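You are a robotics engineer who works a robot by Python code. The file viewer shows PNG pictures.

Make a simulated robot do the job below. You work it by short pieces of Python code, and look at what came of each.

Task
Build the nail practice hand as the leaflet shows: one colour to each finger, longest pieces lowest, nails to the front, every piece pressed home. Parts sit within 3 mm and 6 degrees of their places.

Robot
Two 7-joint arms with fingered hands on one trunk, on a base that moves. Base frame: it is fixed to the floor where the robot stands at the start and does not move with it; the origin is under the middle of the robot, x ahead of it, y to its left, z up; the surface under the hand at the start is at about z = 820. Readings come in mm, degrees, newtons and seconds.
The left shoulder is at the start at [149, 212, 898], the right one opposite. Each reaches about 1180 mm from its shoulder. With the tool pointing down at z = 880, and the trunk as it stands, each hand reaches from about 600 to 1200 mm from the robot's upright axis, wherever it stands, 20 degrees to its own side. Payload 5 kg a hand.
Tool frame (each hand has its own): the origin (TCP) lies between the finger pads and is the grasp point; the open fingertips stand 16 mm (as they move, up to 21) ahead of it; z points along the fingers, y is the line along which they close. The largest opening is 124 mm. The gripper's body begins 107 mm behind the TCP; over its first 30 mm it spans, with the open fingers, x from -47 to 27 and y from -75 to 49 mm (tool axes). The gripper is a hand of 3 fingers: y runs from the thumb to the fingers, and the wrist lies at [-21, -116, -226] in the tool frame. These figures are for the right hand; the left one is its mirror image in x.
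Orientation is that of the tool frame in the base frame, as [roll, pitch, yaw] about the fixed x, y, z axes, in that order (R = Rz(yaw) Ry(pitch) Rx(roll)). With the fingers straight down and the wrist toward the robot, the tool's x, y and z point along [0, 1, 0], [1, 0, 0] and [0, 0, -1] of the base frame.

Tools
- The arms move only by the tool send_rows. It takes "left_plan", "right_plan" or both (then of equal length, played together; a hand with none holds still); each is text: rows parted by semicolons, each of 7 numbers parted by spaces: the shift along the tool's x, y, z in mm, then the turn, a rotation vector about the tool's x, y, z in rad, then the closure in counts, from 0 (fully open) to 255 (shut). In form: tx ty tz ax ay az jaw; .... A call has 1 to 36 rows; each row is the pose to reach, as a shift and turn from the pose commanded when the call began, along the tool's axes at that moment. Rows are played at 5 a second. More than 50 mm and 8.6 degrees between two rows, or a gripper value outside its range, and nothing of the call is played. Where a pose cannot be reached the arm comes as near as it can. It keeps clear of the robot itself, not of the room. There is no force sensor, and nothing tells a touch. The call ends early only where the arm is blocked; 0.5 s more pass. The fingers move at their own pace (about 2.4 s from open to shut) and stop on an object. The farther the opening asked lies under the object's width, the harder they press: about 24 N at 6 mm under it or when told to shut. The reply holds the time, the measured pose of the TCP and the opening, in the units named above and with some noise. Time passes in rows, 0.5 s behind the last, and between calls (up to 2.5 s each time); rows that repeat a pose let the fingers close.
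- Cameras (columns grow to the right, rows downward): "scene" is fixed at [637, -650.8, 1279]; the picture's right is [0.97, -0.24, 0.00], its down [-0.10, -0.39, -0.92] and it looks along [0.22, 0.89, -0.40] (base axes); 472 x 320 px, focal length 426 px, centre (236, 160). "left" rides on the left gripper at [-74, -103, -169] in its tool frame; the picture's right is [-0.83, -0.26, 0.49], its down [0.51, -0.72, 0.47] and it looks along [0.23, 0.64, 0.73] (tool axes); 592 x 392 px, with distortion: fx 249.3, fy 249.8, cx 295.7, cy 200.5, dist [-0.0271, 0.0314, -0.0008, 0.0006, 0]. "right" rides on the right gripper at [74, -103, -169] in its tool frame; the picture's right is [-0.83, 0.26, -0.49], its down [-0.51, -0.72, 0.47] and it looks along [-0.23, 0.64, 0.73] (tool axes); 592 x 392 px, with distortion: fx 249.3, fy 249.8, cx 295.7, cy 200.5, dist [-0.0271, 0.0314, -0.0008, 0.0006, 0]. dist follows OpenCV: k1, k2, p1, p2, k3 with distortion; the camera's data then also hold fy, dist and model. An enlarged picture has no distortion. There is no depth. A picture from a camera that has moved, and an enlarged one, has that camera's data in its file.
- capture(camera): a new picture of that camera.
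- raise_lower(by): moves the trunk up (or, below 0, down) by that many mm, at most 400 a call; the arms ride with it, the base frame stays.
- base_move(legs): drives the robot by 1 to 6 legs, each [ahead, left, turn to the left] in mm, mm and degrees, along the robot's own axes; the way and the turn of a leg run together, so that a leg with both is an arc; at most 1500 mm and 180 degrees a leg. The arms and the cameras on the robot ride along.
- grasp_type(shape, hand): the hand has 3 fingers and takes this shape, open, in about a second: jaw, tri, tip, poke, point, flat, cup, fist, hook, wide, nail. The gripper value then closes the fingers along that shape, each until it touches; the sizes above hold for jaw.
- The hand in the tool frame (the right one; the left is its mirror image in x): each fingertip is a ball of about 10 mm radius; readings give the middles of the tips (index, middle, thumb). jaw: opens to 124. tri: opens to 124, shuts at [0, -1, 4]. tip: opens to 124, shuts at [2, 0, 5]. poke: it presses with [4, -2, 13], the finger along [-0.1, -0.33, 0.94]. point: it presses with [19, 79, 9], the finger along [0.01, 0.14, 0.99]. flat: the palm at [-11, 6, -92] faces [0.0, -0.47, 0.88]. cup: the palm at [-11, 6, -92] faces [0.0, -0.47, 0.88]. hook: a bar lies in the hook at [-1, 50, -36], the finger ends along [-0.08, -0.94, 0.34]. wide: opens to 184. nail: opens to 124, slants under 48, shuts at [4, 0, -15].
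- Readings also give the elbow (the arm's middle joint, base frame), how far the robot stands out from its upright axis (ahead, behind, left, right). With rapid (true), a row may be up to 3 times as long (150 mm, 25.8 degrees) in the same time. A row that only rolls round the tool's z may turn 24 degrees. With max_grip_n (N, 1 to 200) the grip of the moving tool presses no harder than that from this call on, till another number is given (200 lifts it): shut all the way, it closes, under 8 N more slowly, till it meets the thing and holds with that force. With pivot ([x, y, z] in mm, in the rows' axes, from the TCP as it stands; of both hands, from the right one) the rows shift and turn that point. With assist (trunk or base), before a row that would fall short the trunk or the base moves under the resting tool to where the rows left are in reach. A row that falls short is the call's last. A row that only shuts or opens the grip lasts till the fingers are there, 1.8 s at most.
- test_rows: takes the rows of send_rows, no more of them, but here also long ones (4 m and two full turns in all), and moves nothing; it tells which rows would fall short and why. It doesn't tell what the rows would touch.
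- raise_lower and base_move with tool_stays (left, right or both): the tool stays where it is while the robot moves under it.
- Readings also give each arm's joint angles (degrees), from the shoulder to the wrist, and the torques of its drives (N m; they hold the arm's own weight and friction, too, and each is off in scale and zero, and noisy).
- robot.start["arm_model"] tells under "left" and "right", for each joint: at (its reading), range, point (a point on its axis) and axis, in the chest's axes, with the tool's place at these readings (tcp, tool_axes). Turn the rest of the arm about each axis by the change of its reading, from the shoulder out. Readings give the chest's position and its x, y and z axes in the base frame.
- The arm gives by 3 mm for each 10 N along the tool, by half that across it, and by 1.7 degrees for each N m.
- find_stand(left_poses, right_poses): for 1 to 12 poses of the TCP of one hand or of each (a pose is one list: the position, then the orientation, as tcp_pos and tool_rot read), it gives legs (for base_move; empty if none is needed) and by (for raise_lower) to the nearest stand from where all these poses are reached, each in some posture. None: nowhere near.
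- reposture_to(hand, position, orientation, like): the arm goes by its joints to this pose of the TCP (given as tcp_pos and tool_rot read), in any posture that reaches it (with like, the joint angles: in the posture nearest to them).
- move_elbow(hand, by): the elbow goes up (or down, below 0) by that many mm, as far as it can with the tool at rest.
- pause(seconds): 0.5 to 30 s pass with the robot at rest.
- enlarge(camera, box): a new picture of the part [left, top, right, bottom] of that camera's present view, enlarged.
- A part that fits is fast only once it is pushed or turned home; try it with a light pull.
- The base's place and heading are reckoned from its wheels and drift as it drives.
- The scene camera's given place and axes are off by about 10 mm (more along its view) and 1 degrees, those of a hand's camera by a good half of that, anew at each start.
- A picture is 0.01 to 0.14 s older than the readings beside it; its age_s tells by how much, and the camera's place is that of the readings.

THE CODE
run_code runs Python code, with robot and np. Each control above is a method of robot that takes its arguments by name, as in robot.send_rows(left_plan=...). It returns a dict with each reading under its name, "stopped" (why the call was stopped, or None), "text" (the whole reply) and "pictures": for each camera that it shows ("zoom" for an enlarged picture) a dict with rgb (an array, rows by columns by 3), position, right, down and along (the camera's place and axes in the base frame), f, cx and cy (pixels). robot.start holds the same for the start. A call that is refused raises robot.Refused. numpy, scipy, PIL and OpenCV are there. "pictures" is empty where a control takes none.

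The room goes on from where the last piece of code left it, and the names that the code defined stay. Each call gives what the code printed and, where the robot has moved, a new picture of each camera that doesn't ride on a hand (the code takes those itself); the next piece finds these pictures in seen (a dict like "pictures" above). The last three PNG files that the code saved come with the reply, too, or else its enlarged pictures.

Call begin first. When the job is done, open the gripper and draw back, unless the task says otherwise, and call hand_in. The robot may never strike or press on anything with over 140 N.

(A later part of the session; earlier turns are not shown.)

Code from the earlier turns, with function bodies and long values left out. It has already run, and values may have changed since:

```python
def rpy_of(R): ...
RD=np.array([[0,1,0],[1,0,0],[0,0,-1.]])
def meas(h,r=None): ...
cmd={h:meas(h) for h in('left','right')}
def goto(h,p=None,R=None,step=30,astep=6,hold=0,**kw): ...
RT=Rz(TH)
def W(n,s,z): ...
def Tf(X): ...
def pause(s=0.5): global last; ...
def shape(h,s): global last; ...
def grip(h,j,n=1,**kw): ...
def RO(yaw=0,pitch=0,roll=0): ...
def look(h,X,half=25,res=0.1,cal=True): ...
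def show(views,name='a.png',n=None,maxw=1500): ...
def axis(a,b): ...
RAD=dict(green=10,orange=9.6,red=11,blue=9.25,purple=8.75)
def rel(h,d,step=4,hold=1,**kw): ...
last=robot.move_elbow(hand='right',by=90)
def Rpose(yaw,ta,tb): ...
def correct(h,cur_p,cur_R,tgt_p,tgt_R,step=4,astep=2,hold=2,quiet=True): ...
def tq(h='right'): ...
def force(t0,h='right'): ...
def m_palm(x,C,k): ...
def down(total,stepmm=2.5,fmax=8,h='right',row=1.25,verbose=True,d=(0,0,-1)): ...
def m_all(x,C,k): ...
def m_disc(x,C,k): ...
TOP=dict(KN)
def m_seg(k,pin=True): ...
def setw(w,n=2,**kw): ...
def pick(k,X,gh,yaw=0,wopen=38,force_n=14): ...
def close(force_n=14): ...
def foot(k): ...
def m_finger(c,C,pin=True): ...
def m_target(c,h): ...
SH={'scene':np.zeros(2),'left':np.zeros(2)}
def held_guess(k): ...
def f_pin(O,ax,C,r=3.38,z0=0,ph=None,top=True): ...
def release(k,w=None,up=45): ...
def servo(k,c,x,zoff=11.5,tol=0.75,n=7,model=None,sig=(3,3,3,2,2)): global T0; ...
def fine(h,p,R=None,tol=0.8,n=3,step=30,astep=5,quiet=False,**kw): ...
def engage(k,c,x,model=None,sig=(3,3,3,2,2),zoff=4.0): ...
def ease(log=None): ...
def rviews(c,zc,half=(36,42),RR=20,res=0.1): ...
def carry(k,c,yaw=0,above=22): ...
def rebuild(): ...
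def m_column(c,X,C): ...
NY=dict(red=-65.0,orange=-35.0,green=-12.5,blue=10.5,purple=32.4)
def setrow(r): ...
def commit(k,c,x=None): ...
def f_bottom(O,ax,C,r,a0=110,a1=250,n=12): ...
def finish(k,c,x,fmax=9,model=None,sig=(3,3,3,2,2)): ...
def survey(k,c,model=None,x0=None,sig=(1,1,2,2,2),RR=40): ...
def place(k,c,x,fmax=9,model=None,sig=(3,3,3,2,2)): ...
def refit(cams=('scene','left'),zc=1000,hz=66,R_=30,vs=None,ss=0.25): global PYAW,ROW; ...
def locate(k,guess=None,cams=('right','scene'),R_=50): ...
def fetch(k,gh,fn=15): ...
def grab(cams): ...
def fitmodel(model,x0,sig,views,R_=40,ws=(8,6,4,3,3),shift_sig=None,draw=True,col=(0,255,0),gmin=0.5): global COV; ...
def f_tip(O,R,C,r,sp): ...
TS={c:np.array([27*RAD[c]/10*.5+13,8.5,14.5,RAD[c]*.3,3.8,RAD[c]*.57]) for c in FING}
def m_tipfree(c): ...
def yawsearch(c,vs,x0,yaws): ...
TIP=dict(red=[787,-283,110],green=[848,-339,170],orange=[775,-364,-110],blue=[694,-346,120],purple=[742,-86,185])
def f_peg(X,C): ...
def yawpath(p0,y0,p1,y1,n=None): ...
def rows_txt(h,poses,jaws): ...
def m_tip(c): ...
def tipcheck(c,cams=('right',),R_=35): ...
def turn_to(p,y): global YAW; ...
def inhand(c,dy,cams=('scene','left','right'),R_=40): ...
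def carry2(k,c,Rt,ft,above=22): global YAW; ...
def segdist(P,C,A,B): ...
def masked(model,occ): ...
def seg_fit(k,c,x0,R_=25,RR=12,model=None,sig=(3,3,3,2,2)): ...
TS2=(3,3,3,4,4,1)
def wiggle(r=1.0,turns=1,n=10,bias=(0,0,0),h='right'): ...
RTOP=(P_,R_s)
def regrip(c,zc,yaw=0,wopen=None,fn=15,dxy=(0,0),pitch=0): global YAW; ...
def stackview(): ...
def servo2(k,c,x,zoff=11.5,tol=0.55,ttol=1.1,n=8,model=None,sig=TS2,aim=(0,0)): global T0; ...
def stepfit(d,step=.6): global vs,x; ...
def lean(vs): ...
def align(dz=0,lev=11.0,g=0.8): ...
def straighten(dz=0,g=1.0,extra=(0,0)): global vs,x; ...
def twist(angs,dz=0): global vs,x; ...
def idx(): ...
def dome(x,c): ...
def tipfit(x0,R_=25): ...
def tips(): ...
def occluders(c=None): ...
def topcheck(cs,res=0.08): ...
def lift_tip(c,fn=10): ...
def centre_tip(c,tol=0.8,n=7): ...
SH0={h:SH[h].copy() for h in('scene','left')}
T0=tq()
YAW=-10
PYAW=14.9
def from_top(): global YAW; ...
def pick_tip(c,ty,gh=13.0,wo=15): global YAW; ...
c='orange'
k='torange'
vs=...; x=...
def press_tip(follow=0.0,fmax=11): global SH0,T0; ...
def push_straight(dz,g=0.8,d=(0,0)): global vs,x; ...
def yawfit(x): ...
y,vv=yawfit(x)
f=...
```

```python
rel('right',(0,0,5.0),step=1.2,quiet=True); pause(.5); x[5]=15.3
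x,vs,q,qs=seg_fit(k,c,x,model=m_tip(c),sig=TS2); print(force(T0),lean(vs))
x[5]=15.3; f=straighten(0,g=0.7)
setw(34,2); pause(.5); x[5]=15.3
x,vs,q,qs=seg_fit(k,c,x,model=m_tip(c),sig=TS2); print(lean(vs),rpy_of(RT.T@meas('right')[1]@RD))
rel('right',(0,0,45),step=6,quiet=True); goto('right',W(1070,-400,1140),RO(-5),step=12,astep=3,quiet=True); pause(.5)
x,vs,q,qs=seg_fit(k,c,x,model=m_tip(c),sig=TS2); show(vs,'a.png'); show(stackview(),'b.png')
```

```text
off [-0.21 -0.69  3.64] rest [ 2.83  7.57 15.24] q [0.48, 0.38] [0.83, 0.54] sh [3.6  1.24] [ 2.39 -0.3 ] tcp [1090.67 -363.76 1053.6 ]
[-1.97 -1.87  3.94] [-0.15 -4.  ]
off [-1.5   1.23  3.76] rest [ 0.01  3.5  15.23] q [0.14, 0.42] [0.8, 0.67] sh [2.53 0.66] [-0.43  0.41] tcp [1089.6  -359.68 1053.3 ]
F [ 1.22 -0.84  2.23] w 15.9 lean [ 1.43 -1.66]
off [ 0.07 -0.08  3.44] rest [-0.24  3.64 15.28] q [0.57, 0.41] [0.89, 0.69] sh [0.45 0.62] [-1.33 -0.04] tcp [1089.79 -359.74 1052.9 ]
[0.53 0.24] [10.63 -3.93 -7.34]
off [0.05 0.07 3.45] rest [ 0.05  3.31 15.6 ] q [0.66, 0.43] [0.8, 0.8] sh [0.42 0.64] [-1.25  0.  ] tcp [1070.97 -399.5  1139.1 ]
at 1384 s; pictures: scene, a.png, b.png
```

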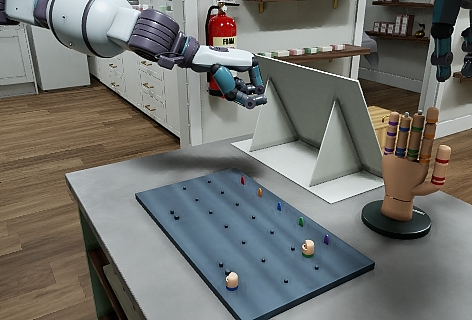

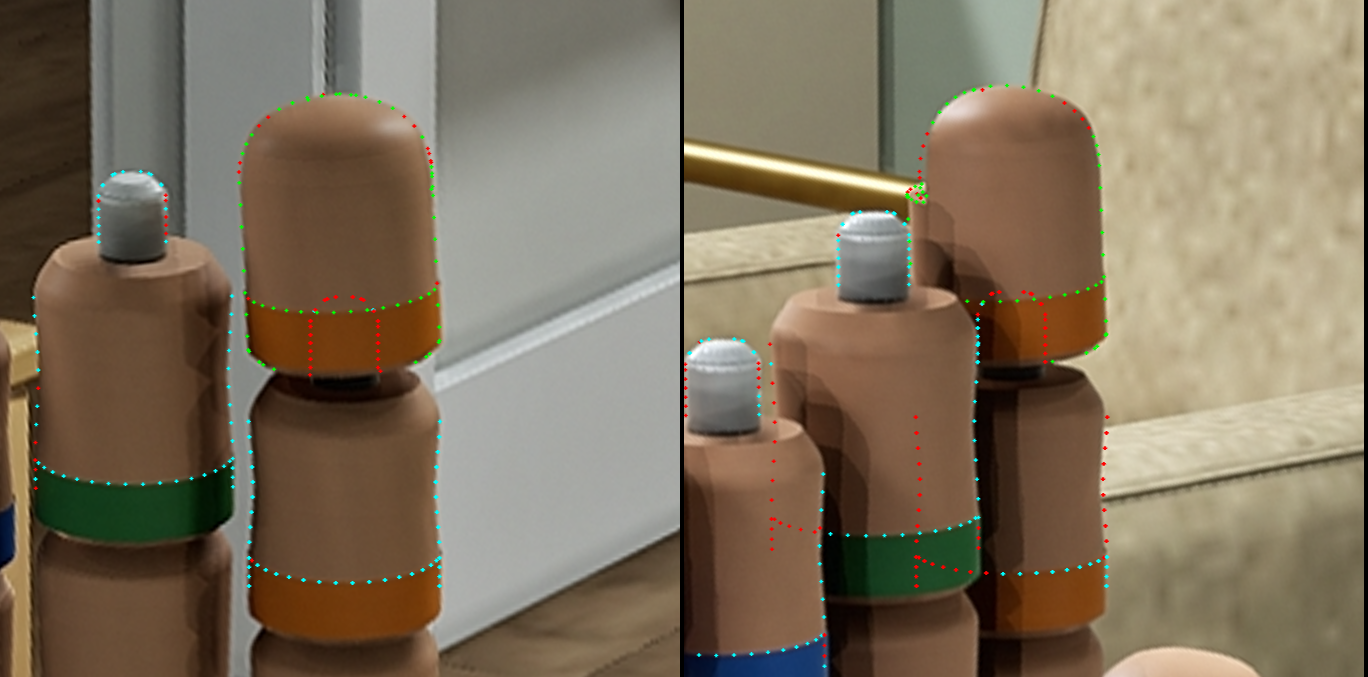

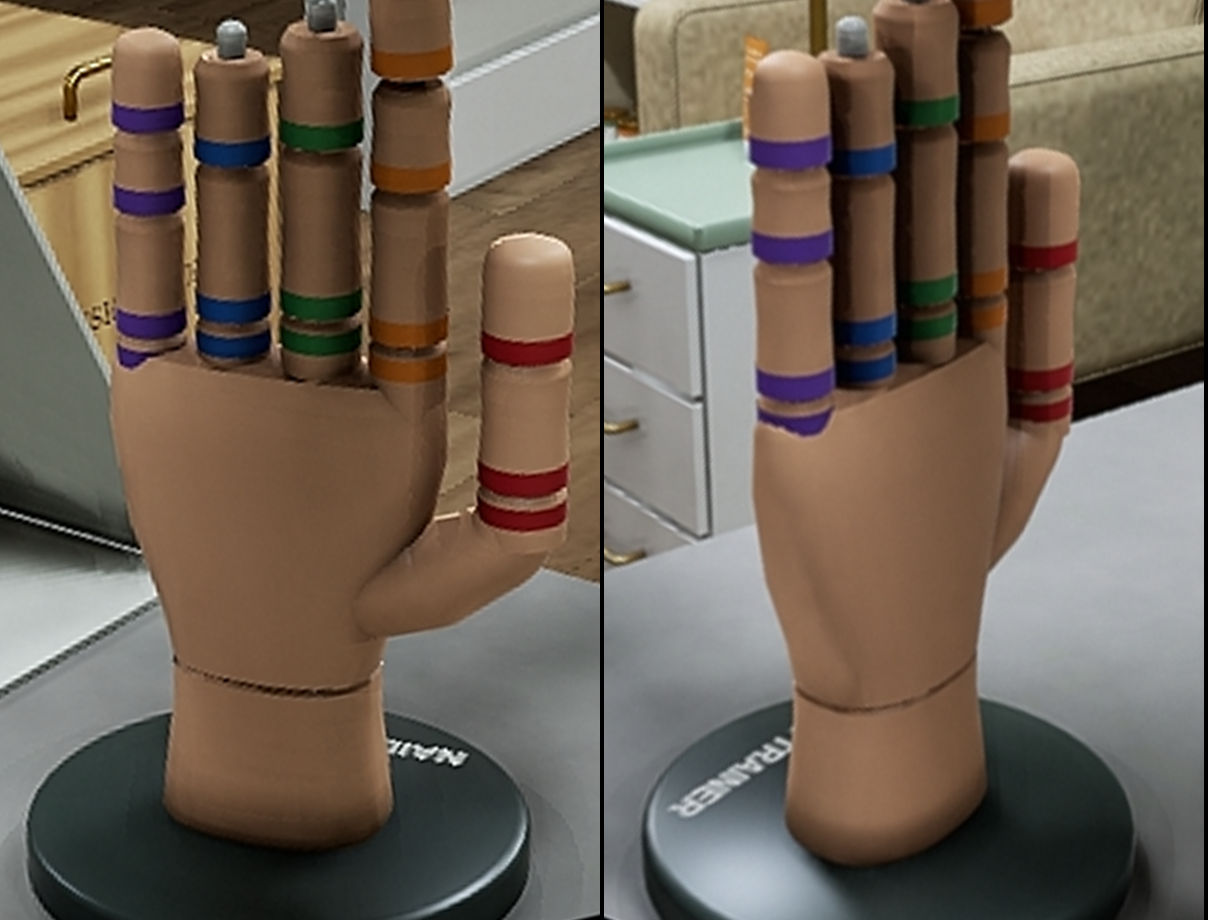

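```python
def tri_around(yaw,gh=10.0,j=192):
    global x,vs,YAW,SH0,T0
    shape('right','tri'); grip('right',j,4)
    R=RO(yaw,0.6*x[3],-0.6*x[4]); ctr=W(*x[:3])+axis(x[3],x[4])*gh; t=ctr+W(0,0.3,0)-R@[0,0.8,4.3]; up=-R[:,2]
    goto('right',np.r_[(t+up*60)[:2],max(1130,t[2]+60)],R,step=15,quiet=True)
    fine('right',t+up*45,R,step=12,n=2,tol=1.3,quiet=True); goto('right',cmd['right'][0]-up*39,R,step=6,hold=1,quiet=True)
    fine('right',t,R,step=3,n=3,tol=0.8); YAW=yaw
    x,vs,q,qs=seg_fit(k,c,x,model=m_tip(c),sig=TS2); SH0={h:SH[h].copy() for h in('scene','left')}; T0=tq()
    show(vs+[look('right',ctr+[0,0,6],(30,36),0.1)])
x[5]=15.3; tri_around(-4,gh=10.2)
```

```text
right at [1089.62 -361.35 1053.9 ] miss [ 0.64 -0.2  -0.88] rot [ 0.18 -0.05 -0.2 ] w 31.3 n 3
off [ 0.02 -0.09  3.49] rest [-0.36  3.54 15.39] q [0.55, 0.43] [0.88, 0.83] sh [0.46 0.62] [-1.32 -0.04] tcp [1089.62 -361.35 1053.9 ]
at 1397 s; pictures: scene, a.png
```

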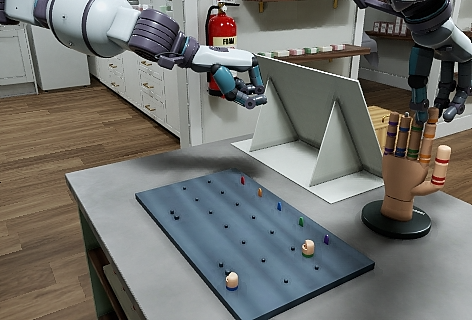

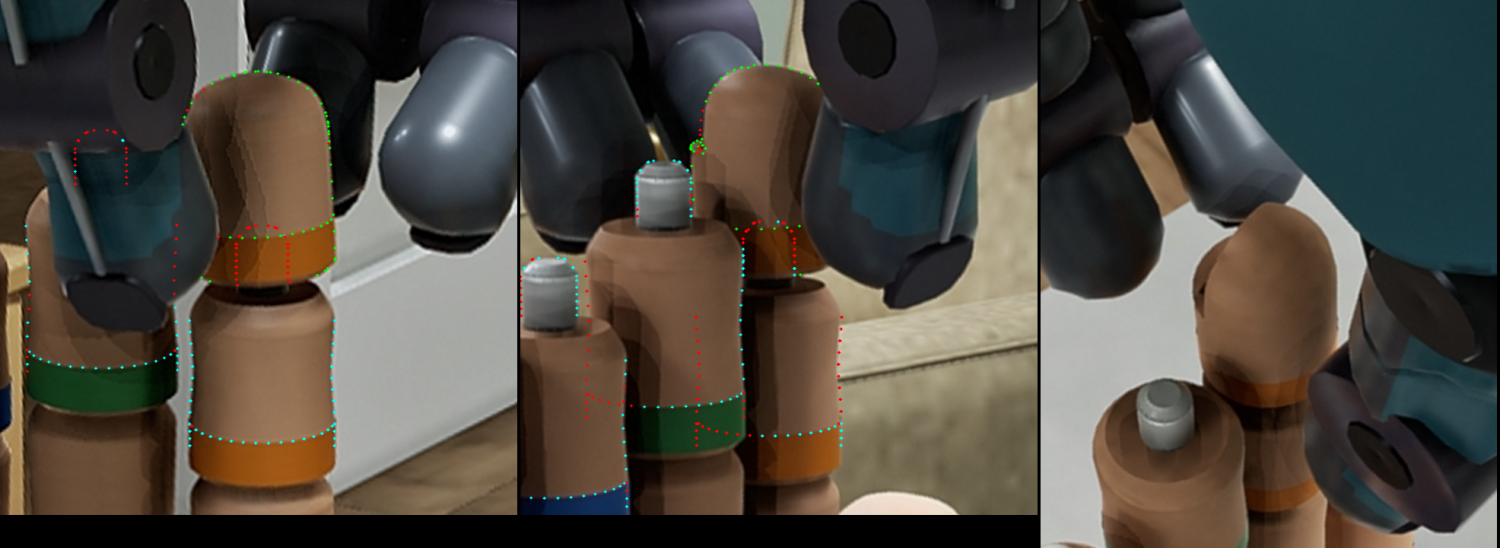

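```python
close(8); close(17); x[5]=15.3
x,vs,q,qs=seg_fit(k,c,x,model=m_tip(c),sig=TS2); print(lean(vs),force(T0))
x[5]=15.3; f=straighten(-2.5,g=0.8)
for i in range(7):
    if f[2]>13 or last['right_grip_width']<7 or np.hypot(x[3],x[4])>5.5 or x[2]-TOP[c][2]<0.95: break
    x[5]=15.3; f=push_straight(-2.0,0.6 if np.hypot(x[3],x[4])>2.5 else 0.0)
show(vs)
```

```text
closed 9.2 [[12.7, 15.7, 5.0], [-11.7, 12.9, 6.2], [-0.3, -17.4, 3.7]]
closed 9.1 [[12.7, 15.7, 5.0], [-12.9, 12.3, 5.1], [0.4, -15.8, 2.6]]
off [ 0.19 -0.1   3.42] rest [-0.15  4.1  15.48] q [0.65, 0.36] [0.74, 0.61] sh [ 0.86 -0.03] [-2.56 -0.39] tcp [1089.4  -361.39 1054.1 ]
[1.4  0.45] [-1.42  0.19  0.65]
off [ 0.3  -0.    3.41] rest [ 0.47  1.86 15.66] q [0.62, 0.38] [0.72, 0.63] sh [0.89 0.42] [-1.6  -0.21] tcp [1088.5 -363.  1054.5]
F [0.52 0.58 1.81] w 8.1 lean [ 0.59 -0.12]
off [-0.31 -0.34  3.25] rest [ 1.81  2.91 15.31] q [0.55, 0.38] [0.76, 0.63] sh [1.83 0.2 ] [-0.49 -0.48] tcp [1088.67 -362.43 1053.5 ]
   F [-0.36 -0.46  6.23] w 8.2 lean [ 0.39 -1.39] [[12.3, 14.0, 4.4], [-13.0, 11.5, 4.3], [-0.1, -14.1, 3.2]]
off [-0.17 -0.19  2.61] rest [ 0.5   0.92 15.4 ] q [0.53, 0.38] [0.67, 0.59] sh [1.28 0.41] [ 0.01 -0.28] tcp [1089.2  -364.15 1052.7 ]
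   F [-2.08 -0.78  8.3 ] w 8.3 lean [-0.5  -1.32] [[12.3, 14.0, 4.4], [-13.0, 11.5, 4.3], [-0.1, -14.1, 3.2]]
off [-0.14 -0.25  1.  ] rest [ 1.05  1.3  15.46] q [0.53, 0.35] [0.67, 0.7] sh [1.31 0.4 ] [-0.16 -0.17] tcp [1087.82 -362.48 1051.2 ]
   F [ 1.39 -0.03  6.53] w 8.1 lean [-0.32 -1.23] [[12.0, 14.0, 4.6], [-13.0, 11.5, 4.3], [-0.1, -15.7, 3.6]]
off [-0.24 -0.24  0.63] rest [ 0.3   1.   15.46] q [0.53, 0.4] [0.62, 0.73] sh [1.36 0.6 ] [ 0.39 -0.21] tcp [1088.14 -362.79 1050.3 ]
   F [ 0.16 -0.65  8.08] w 9.6 lean [-0.76 -1.59] [[11.8, 13.9, 4.0], [-13.0, 11.5, 4.3], [-0.1, -15.7, 3.6]]
at 1408 s; pictures: scene, a.png
```

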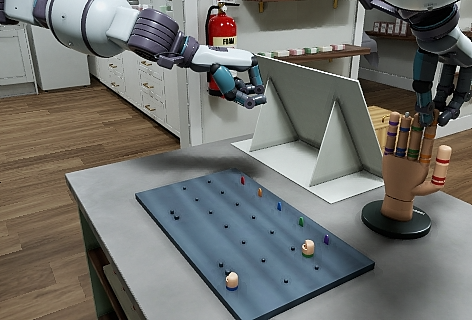

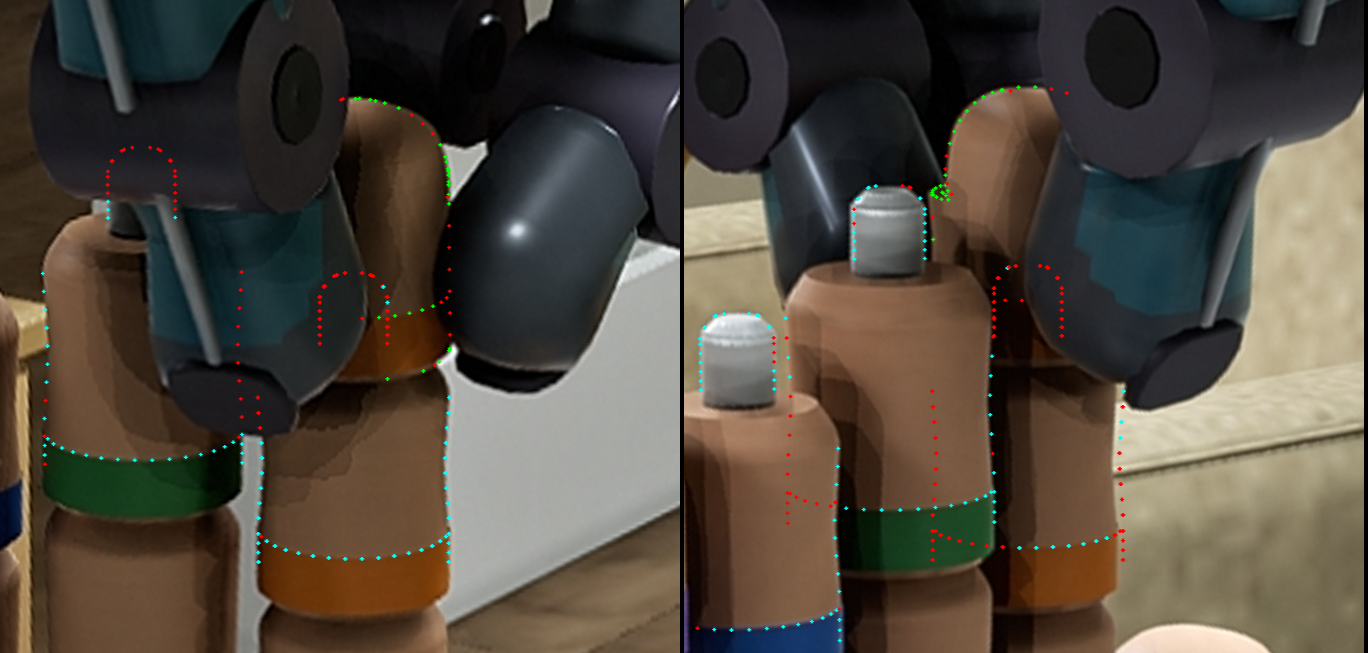

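```python
def done_tip(cs,tri=False):
    global YAW
    f=stepfit((0,0,-1.5),step=.8)
    rel('right',(0,0,6),step=1.5,quiet=True); ease()
    grip('right',192,3) if tri else setw(2*RAD[c]+14,2)
    pause(.5); rel('right',(0,0,45),step=6,quiet=True); p=Tf(meas('right')[0]); goto('right',W(p[0]-25,p[1]-10,1145),RO(-5),step=12,astep=3,quiet=True); pause(.5)
    xs,vs=survey(k,c,model=m_tip(c),x0=[*Tf(TOP[c]+[0,0,1]),0,0,PYAW],sig=(1,1,2,3,3,1)); show(vs,'a.png')
    goto('right',W(1100,-460,1145),RO(-10),step=20,astep=4,quiet=True); goto('right',RTOP[0]+W(-12,45,45),RTOP[1],step=20,astep=4,hold=2,quiet=True); YAW=-10; pause(.5)
    vs=topcheck(cs); show(vs,'b.png',n=3)
done_tip(['red','orange','purple'],tri=True)
```

```text
F [ 1.1  -0.68  9.57] w 9.6
off [-0.1  -0.11  0.6 ] rest [-0.15  1.04 15.61] q [0.51, 0.38] [0.62, 0.59] sh [0.92 0.58] [0.28 0.03] tcp [1087.94 -362.42 1050.1 ]
eased [-1.12 -0.15  2.07]
SEAT torange off [0.46 0.29 0.58] rest [ 0.36 -0.55 15.16] q [0.81, 0.43] [0.82, 0.62] sh [0.62 0.55] [-0.39  0.56]
red yaw 16.593709105805246 +- 0.24407495745871385 PYAW 14.9 off [ 1.09 -0.26  0.  ] [0.7]
orange yaw 19.494734952708875 +- 0.2801728426678366 PYAW 14.9 off [ 0.89 -0.4  -0.  ] [0.82]
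purple yaw 14.24248379436884 +- 0.2364587800654177 PYAW 14.9 off [-0.34 -0.92  0.  ] [0.98]
at 1422 s; pictures: scene, a.png, b.png
```

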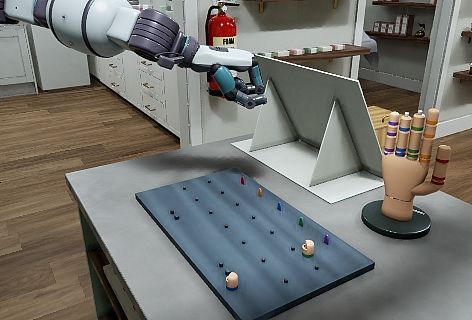

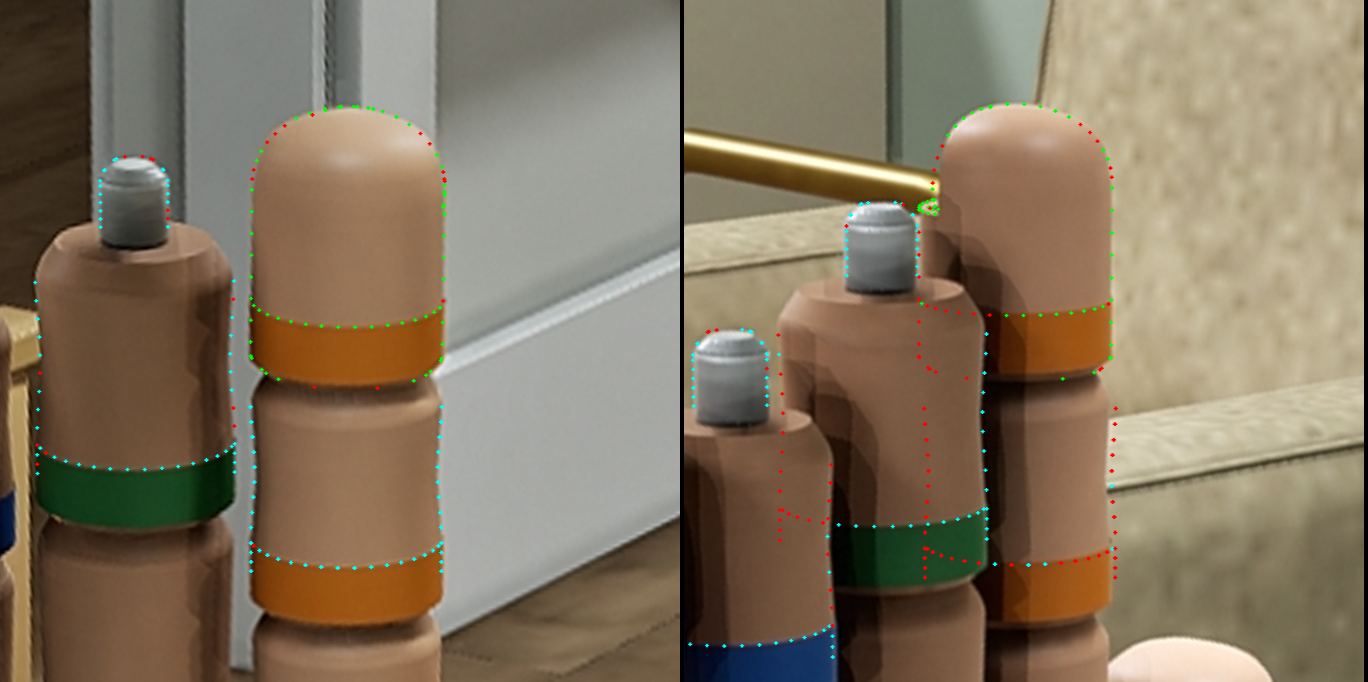

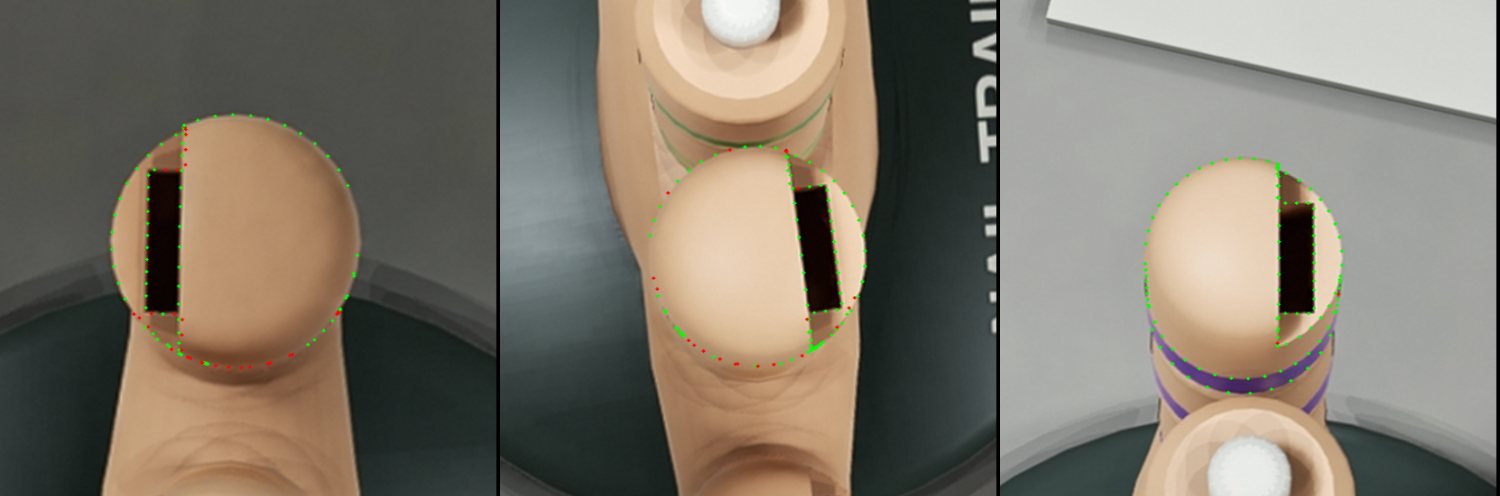

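```python
ROW=np.array([1080.9,-329.0,880.35,15.7]); PYAW=15.7; setrow(ROW); rebuild()
goto('right',W(1100,-440,1145),RO(-5),step=20,astep=4,quiet=True)
x=np.array([*Tf(TOP[c]+[0,0,.65]),0,0,19.4]); tri_around(-1,gh=10.8)
close(8); close(14); x,vs,q,qs=seg_fit(k,c,x,model=m_tip(c),sig=TS2); print(lean(vs),force(T0))
f=straighten(-3.0,g=0); vs1=vs
f=twist([-1,-2,-3,-4,-5],0); show(vs1+vs,n=2); print(rpy_of(RT.T@meas('right')[1]@RD))
```

```text
right at [1089.6  -362.81 1053.3 ] miss [ 0.03 -0.43  0.7 ] rot [-0.2  0.1 -0.2] w 31.0 n 0
off [-0.11 -0.1   0.74] rest [ 0.63 -0.26 19.6 ] q [0.57, 0.51] [0.66, 0.73] sh [0.01 0.64] [-0.95  0.76] tcp [1089.6  -362.81 1053.3 ]
closed 11.0 [[11.6, 13.9, 5.2], [-12.3, 12.8, 4.8], [1.1, -17.0, 3.9]]
closed 11.4 [[11.6, 13.9, 5.2], [-13.0, 12.0, 3.9], [0.7, -15.5, 2.3]]
off [-0.09 -0.19  0.51] rest [ 1.5   0.65 19.66] q [0.58, 0.39] [0.71, 0.68] sh [0.81 0.14] [-1.79  0.28] tcp [1089.6  -362.81 1052.9 ]
[ 1.38 -0.04] [-0.93 -0.43 -0.09]
off [-0.2  -0.13  0.45] rest [ 2.55  0.7  19.83] q [0.54, 0.43] [0.75, 0.68] sh [0.89 0.23] [-1.58  0.35] tcp [1089.78 -360.46 1051.  ]
F [-2.01 -0.66  5.02] w 11.0 lean [ 1.26 -0.21]
off [0.3  0.03 0.51] rest [-0.13  0.42 19.55] q [0.53, 0.41] [0.61, 0.73] sh [0.91 0.34] [-1.48  0.31] tcp [1089.59 -360.41 1051.  ]
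F [-2.44 -0.06  4.11] w 11.0 lean [ 1.2  -0.28]
[ 0.  -0.4 -5.6]
at 1439 s; pictures: scene, a.png
```

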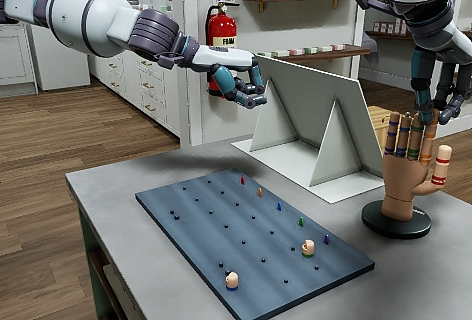

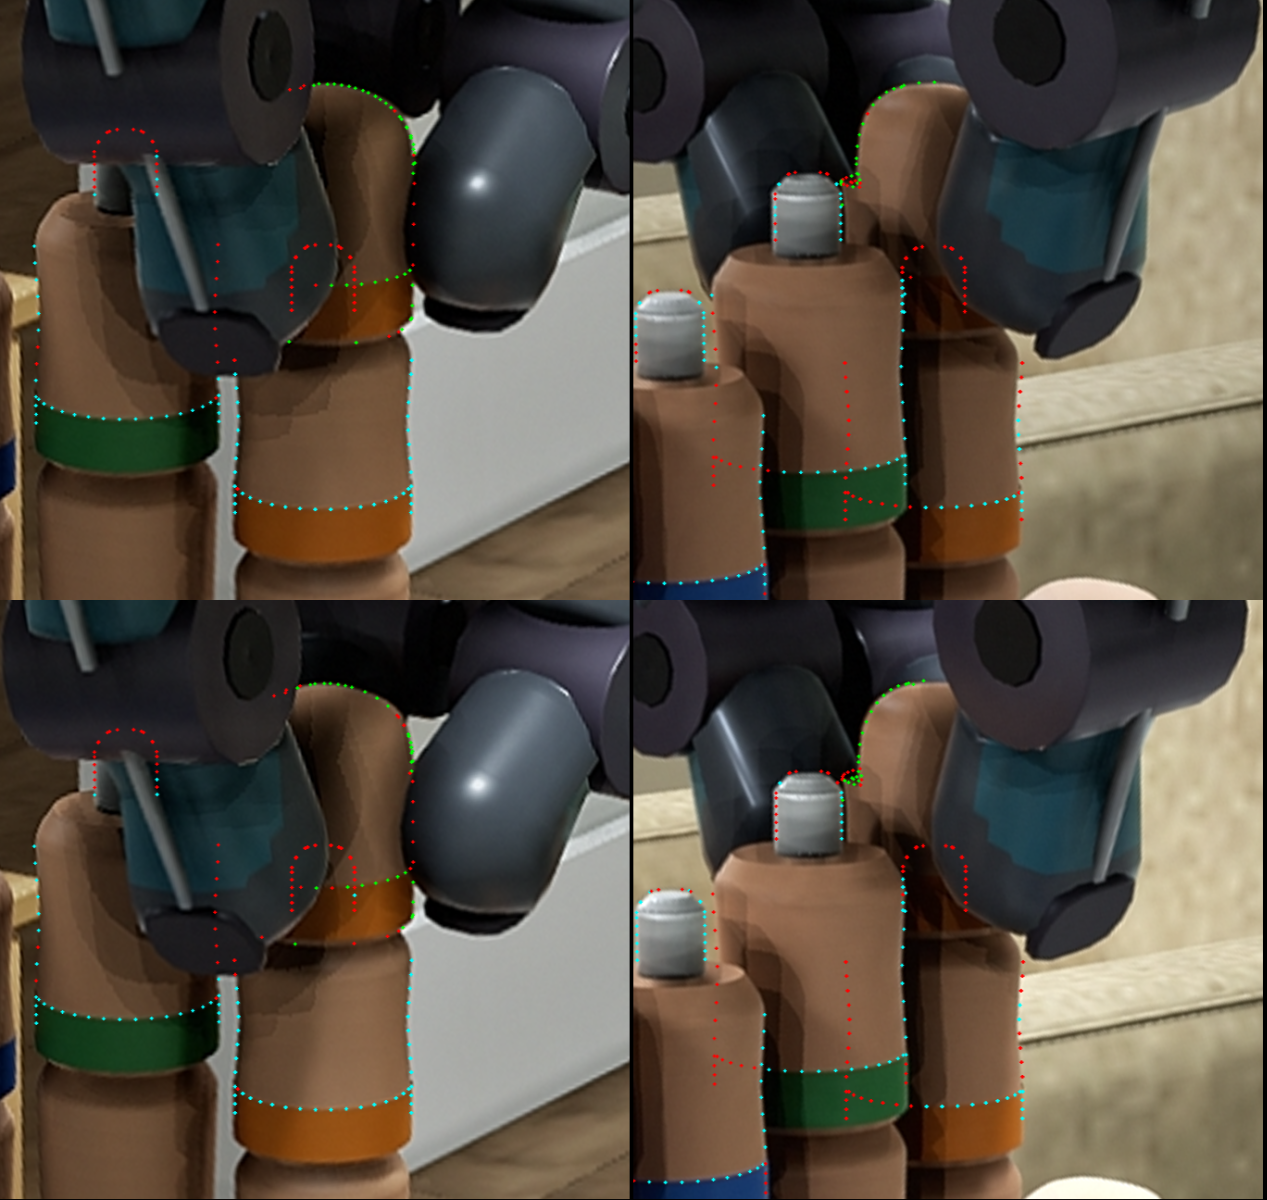

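```python
x[5]=17
done_tip(['red','orange','purple'],tri=True)
```

```text
F [-2.   -0.57  6.33] w 11.0
off [-0.07 -0.15  0.56] rest [ 0.46  0.91 16.83] q [0.56, 0.41] [0.76, 0.76] sh [0.55 0.31] [-1.5   0.35] tcp [1090.13 -362.45 1052.  ]
eased [-4.8  -0.47 -1.64]
SEAT torange off [-0.6  -0.36  0.8 ] rest [ 0.42  0.45 16.2 ] q [0.76, 0.34] [0.82, 0.65] sh [0.15 1.09] [0.  0.7]
code32:8: RuntimeWarning: invalid value encountered in sqrt
  c=r/rho; s=np.sqrt(1-c*c)
Traceback (most recent call last):
  File "code166", line 2, in <module>
    done_tip(['red','orange','purple'],tri=True)
    ~~~~~~~~^^^^^^^^^^^^^^^^^^^^^^^^^^^^^^^^^^^^
  File "code164", line 9, in done_tip
    vs=topcheck(cs); show(vs,'b.png',n=3)
  File "code144", line 8, in topcheck
    x,q,sh=fitmodel(m_tip(c),[*Tf(O),0,0,PYAW],[2,2,.01,.5,.5,10],[v],R_=50,ws=(16,12,8,6,4,3,3)); print(c,'yaw',x[5],'+-',COV[5],'PYAW',PYAW,'off',x[:3]-Tf(O),q); vs.append(v)
           ~~~~~~~~^^^^^^^^^^^^^^^^^^^^^^^^^^^^^^^^^^^^^^^^^^^^^^^^^^^^^^^^^^^^^^^^^^^^^^^^^^^^^^
  File "code89", line 29, in fitmodel
    for p_,g_ in zip(u[vis],good[vis]): cv2.circle(im,(int(round(p_[0]*4)),int(round(p_[1]*4))),5,col if g_ else (255,0,0),-1,cv2.LINE_AA,2)
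                                                           ~~~~~^^^^^^^^^
ValueError: cannot convert float NaN to integer
at 1452 s; pictures: scene, a.png
```

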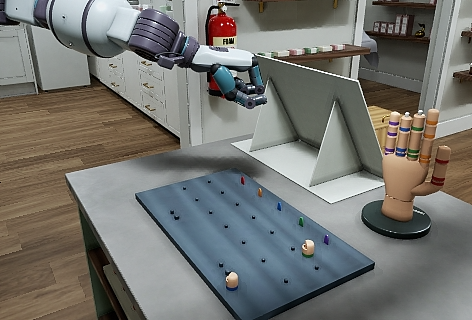

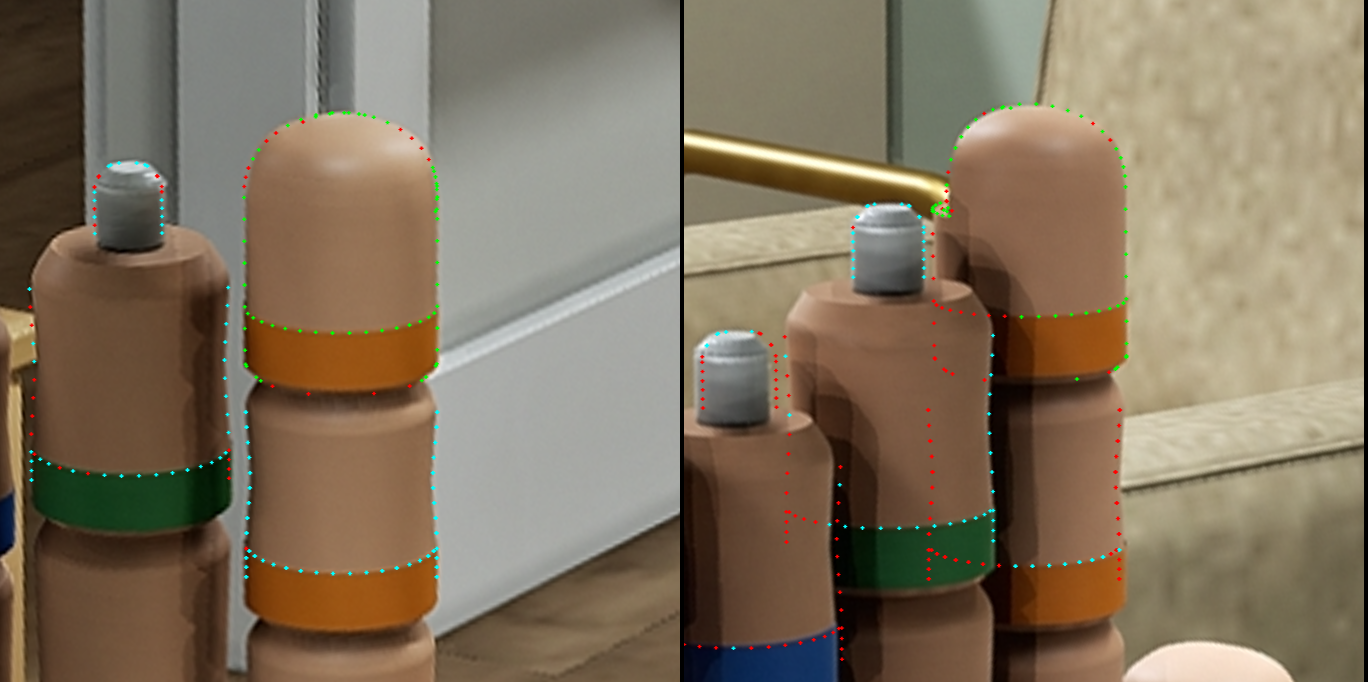

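```python
def nanfree(m):
    def f(x,C,j):
        with np.errstate(invalid='ignore'): P,N,V=m(x,C,j)
        b=~(np.isfinite(P).all(1)&np.isfinite(N).all(1)); P=P.copy();N=N.copy(); P[b]=W(*x[:3]); N[b]=[1,0,0]; return P,N,V&~b
    return f
def topcheck(cs,res=0.08):
    vs=[];X=[]
    for c in cs:
        O=TOP[c]+[0,0,0.7]; v=look('right',O+[0,0,16],22,res)
        x,q,sh=fitmodel(nanfree(m_tip(c)),[*Tf(O),0,0,PYAW],[2,2,.01,.5,.5,10],[v],R_=50,ws=(16,12,8,6,4,3,3)); print(c,'yaw',round(x[5],2),'off',x[:2]-Tf(O)[:2],q); vs.append(v); X.append(x)
    if len(cs)>1:
        X=np.array(X); y=np.array([NY[c] for c in cs]); a=np.polyfit(y,X[:,0],1); b=np.polyfit(y,X[:,1],1); ry=np.degrees(np.arctan2(-a[0],b[0]))
        print('row yaw',ry,'origin',a[1],b[1],'tips rel. to row',X[:,5]-ry); topcheck.row=(a[1],b[1],ry)
    return vs
vs=topcheck(['red','orange','purple']); show(vs,'b.png',n=3)
```

```text
red yaw 14.27 off [-3.63 -0.77] [0.76]
orange yaw 15.15 off [-2.55 -0.37] [0.78]
purple yaw 12.04 off [ 0.05 -0.07] [0.98]
row yaw 13.496155526057183 origin 1079.713496186655 -329.2532628026554 tips rel. to row [ 0.78  1.65 -1.46]
at 1452 s; pictures: b.png
```

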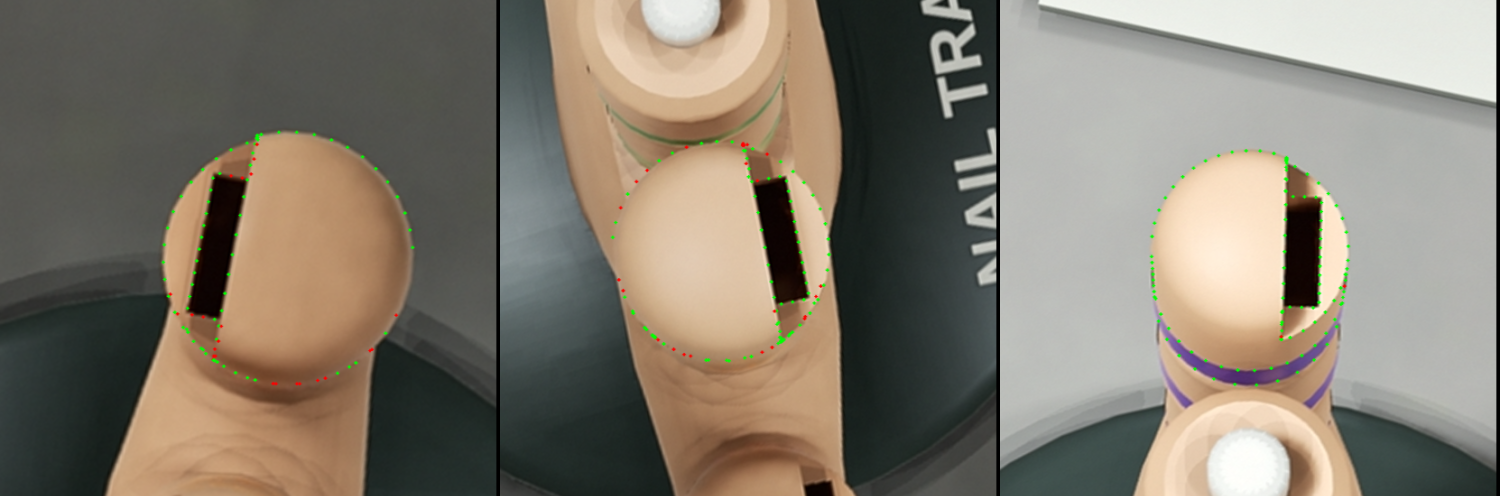

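```python
commit('torange','orange'); ROW=np.array([1080.0,-329.1,880.35,13.5]); PYAW=13.5; setrow(ROW); rebuild()
vs=refit(); show(vs,'b.png')
from_top(); shape('right','tip'); setw(34,3)
c='blue';k='tblue'; TS[c][0]-=0.5
vs=pick_tip(c,112-360); vs2=centre_tip(c); show(vs+vs2+[look('scene',W(*TIP[c][:2],846),(35,26),0.08)],n=2)
```

```text
ROW [1081.24 -328.96  879.62   13.86] [0.82, 0.55] [ 0.12  0.12 -0.33 -0.02]
tip blue [ 0.37 -0.13 -0.6 ] [0.6]
tip blue [-0.77 -0.18  0.85] [0.59]
tip blue [-0.77 -0.18  0.76] [0.62]
  tool err [0.17 0.91 1.2 ] cmd-meas z 0.6099999999996726
tip blue [-0.39  0.16  0.78] [0.64]
  tool err [0.01 0.82 0.2 ] cmd-meas z 0.9468825185539345
at 1482 s; pictures: scene, b.png, a.png
```

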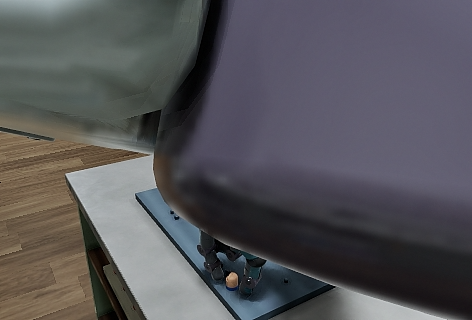

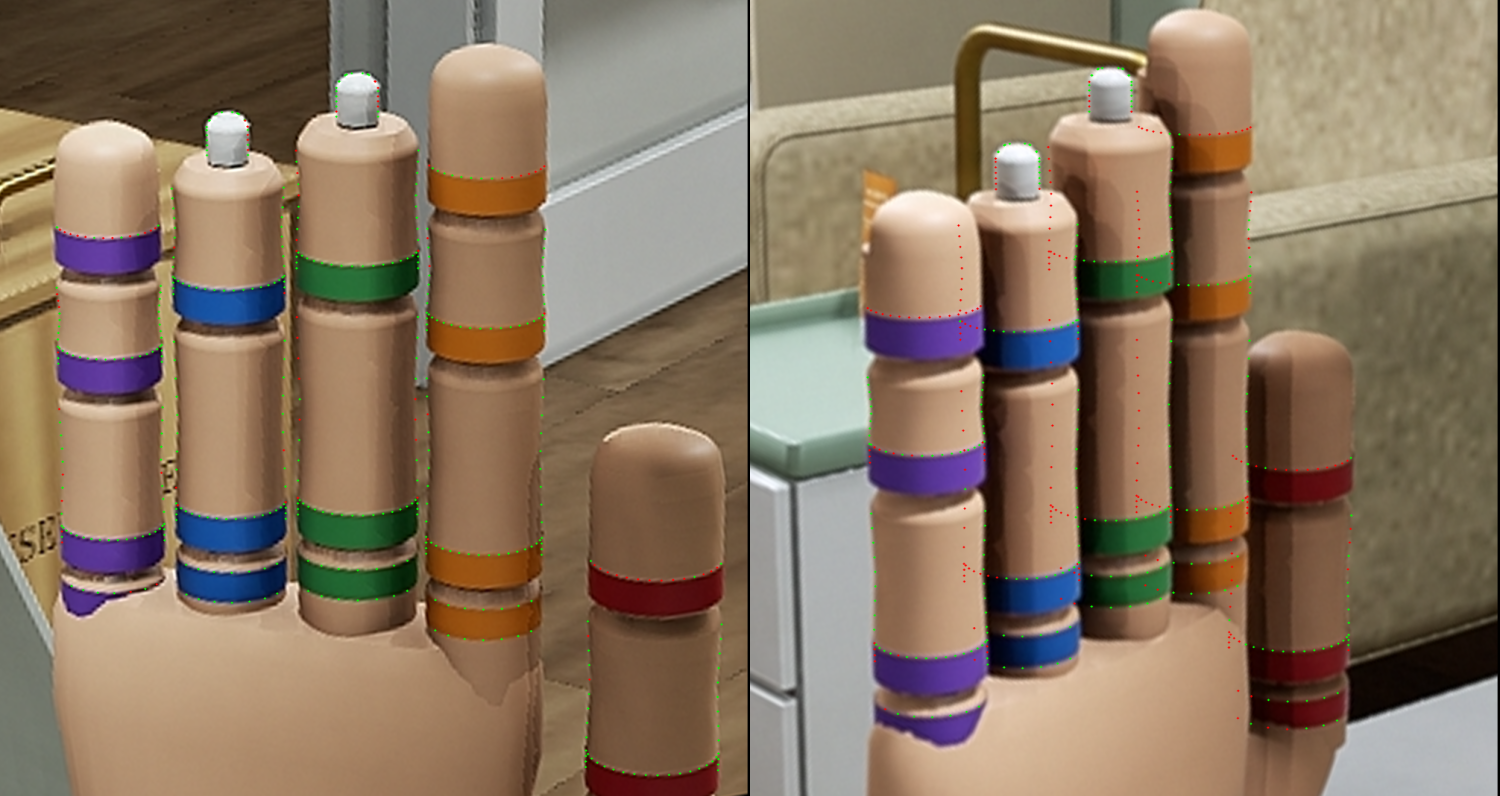

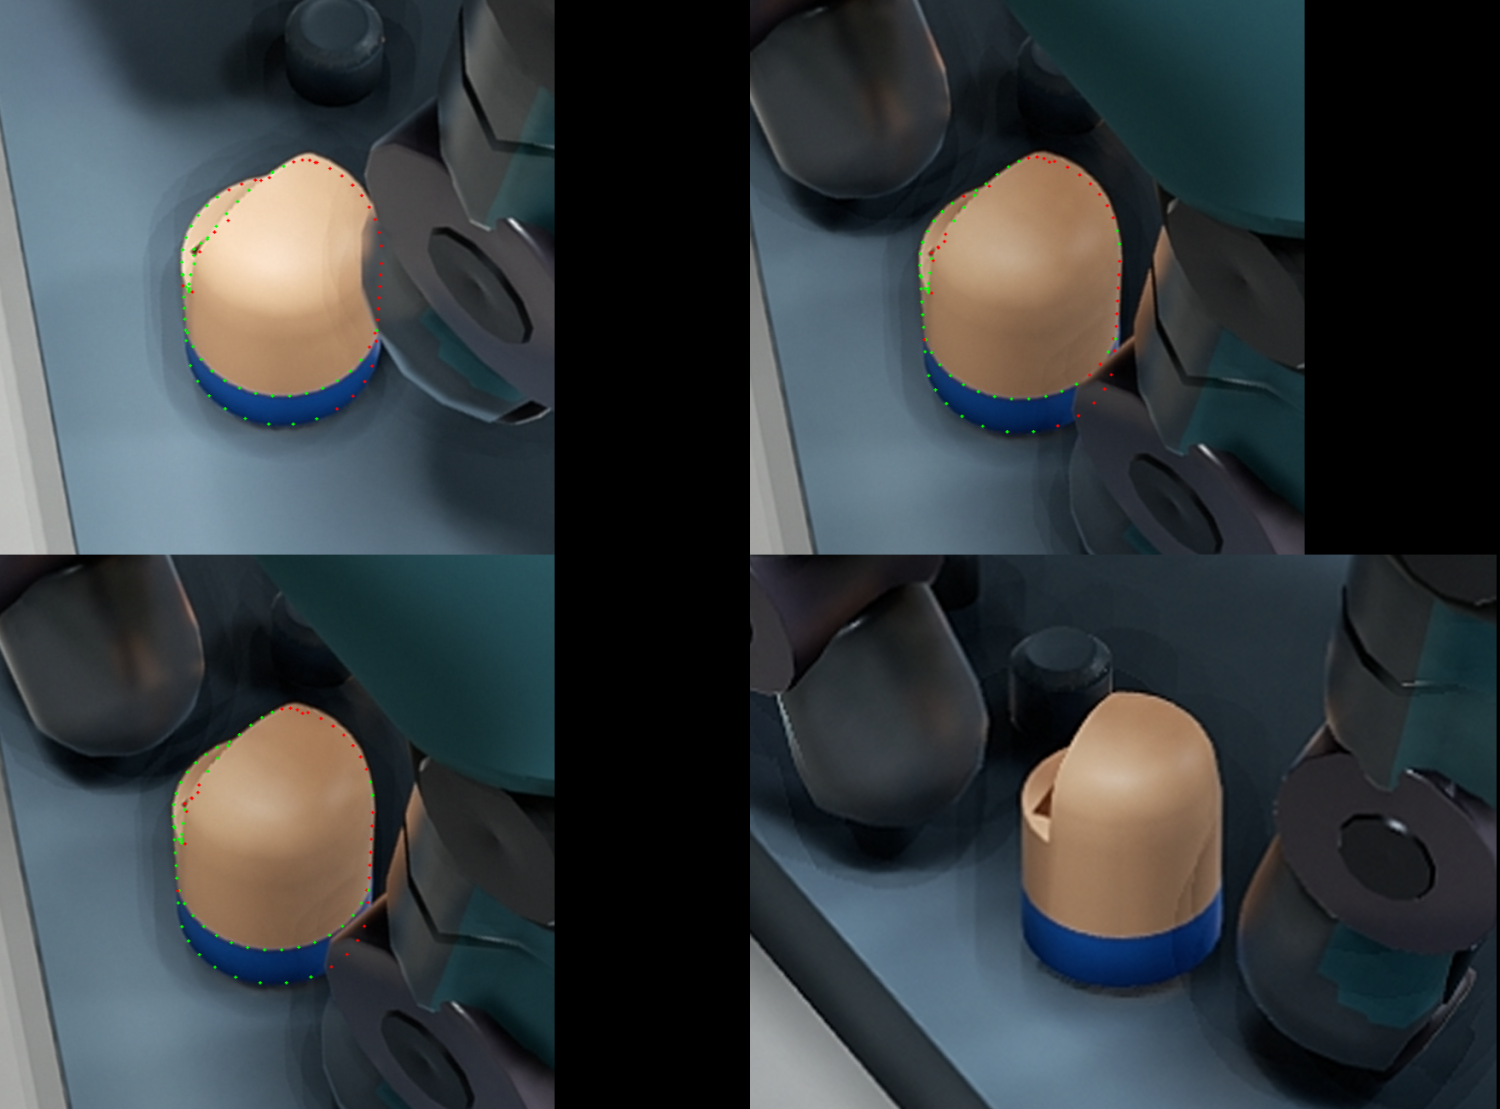

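```python
lift_tip(c,9)
turn_to(W(800,-260,1000),-187); goto('left',W(780,60,1010),RO(-30,-30,0),step=30,astep=5,hold=2,quiet=True); pause(1)
x,Rt,vs=inhand(c,13); print(last['right_grip_width']); show(vs,'b.png')
pm,Rm=meas('right'); ft=Rm.T@(W(*x[:3])-pm)
assert abs(ft[0])<3 and 14<ft[2]<19
g=carry2(k,c,Rt,ft,above=22)
x,vs,q,qs=seg_fit(k,c,[*g,0,0,PYAW],model=m_tip(c),sig=TS2,R_=35,RR=20)
vs1=vs
if min(q)>0.4 and min(qs)>0.3:
    x,vs,ok=servo2(k,c,x,zoff=12.5,n=6,tol=0.65,aim=(0.2,0)); print(ok,last['right_grip_width'])
show(vs1+vs,n=2)
```

```text
closed 15.0 [[2.0, 17.1, 5.2], [-13.6, -4.3, -66.6], [0.3, -17.6, 3.0]]
16.3 [[2.0, 17.1, 5.2], [-13.5, -3.3, -71.0], [1.2, -17.0, 3.1]]
in hand [ 801.58 -259.92  984.37   -2.55    1.12 -175.32] [0.61, 0.64, 0.45] sd [0.18 0.19 0.22] rel. to tool rpy [ 1.03  2.52 11.9 ] foot [-0.9  -1.72 16.43]
16.4
off [ 1.89  2.34 20.24] rest [-2.39  0.21 14.02] q [0.92, 0.58] [0.61, 0.67] sh [0.26 0.18] [0.73 0.6 ] tcp [1079.14 -315.2  1076.7 ]
off [ 1.7  -0.28 13.58] rest [-0.15 -1.   13.76] q [0.86, 0.55] [0.49, 0.67] sh [0.27 0.23] [0.72 0.91] tcp [1078.55 -317.52 1067.7 ]
off [ 0.95 -0.45 13.66] rest [-0.36 -0.79 13.7 ] q [0.88, 0.51] [0.49, 0.69] sh [0.27 0.25] [0.78 0.94] tcp [1078.63 -318.28 1068.8 ]
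off [-0.28 -0.75 13.65] rest [-0.59 -0.86 13.7 ] q [0.87, 0.51] [0.54, 0.69] sh [0.28 0.25] [0.81 0.9 ] tcp [1076.93 -319.44 1068.4 ]
off [ 0.2  -0.05 13.63] rest [-0.91 -0.28 13.63] q [0.87, 0.53] [0.59, 0.61] sh [0.27 0.25] [0.7  0.93] tcp [1076.94 -317.67 1067.8 ]
True 16.1
at 1521 s; pictures: scene, b.png, a.png
```

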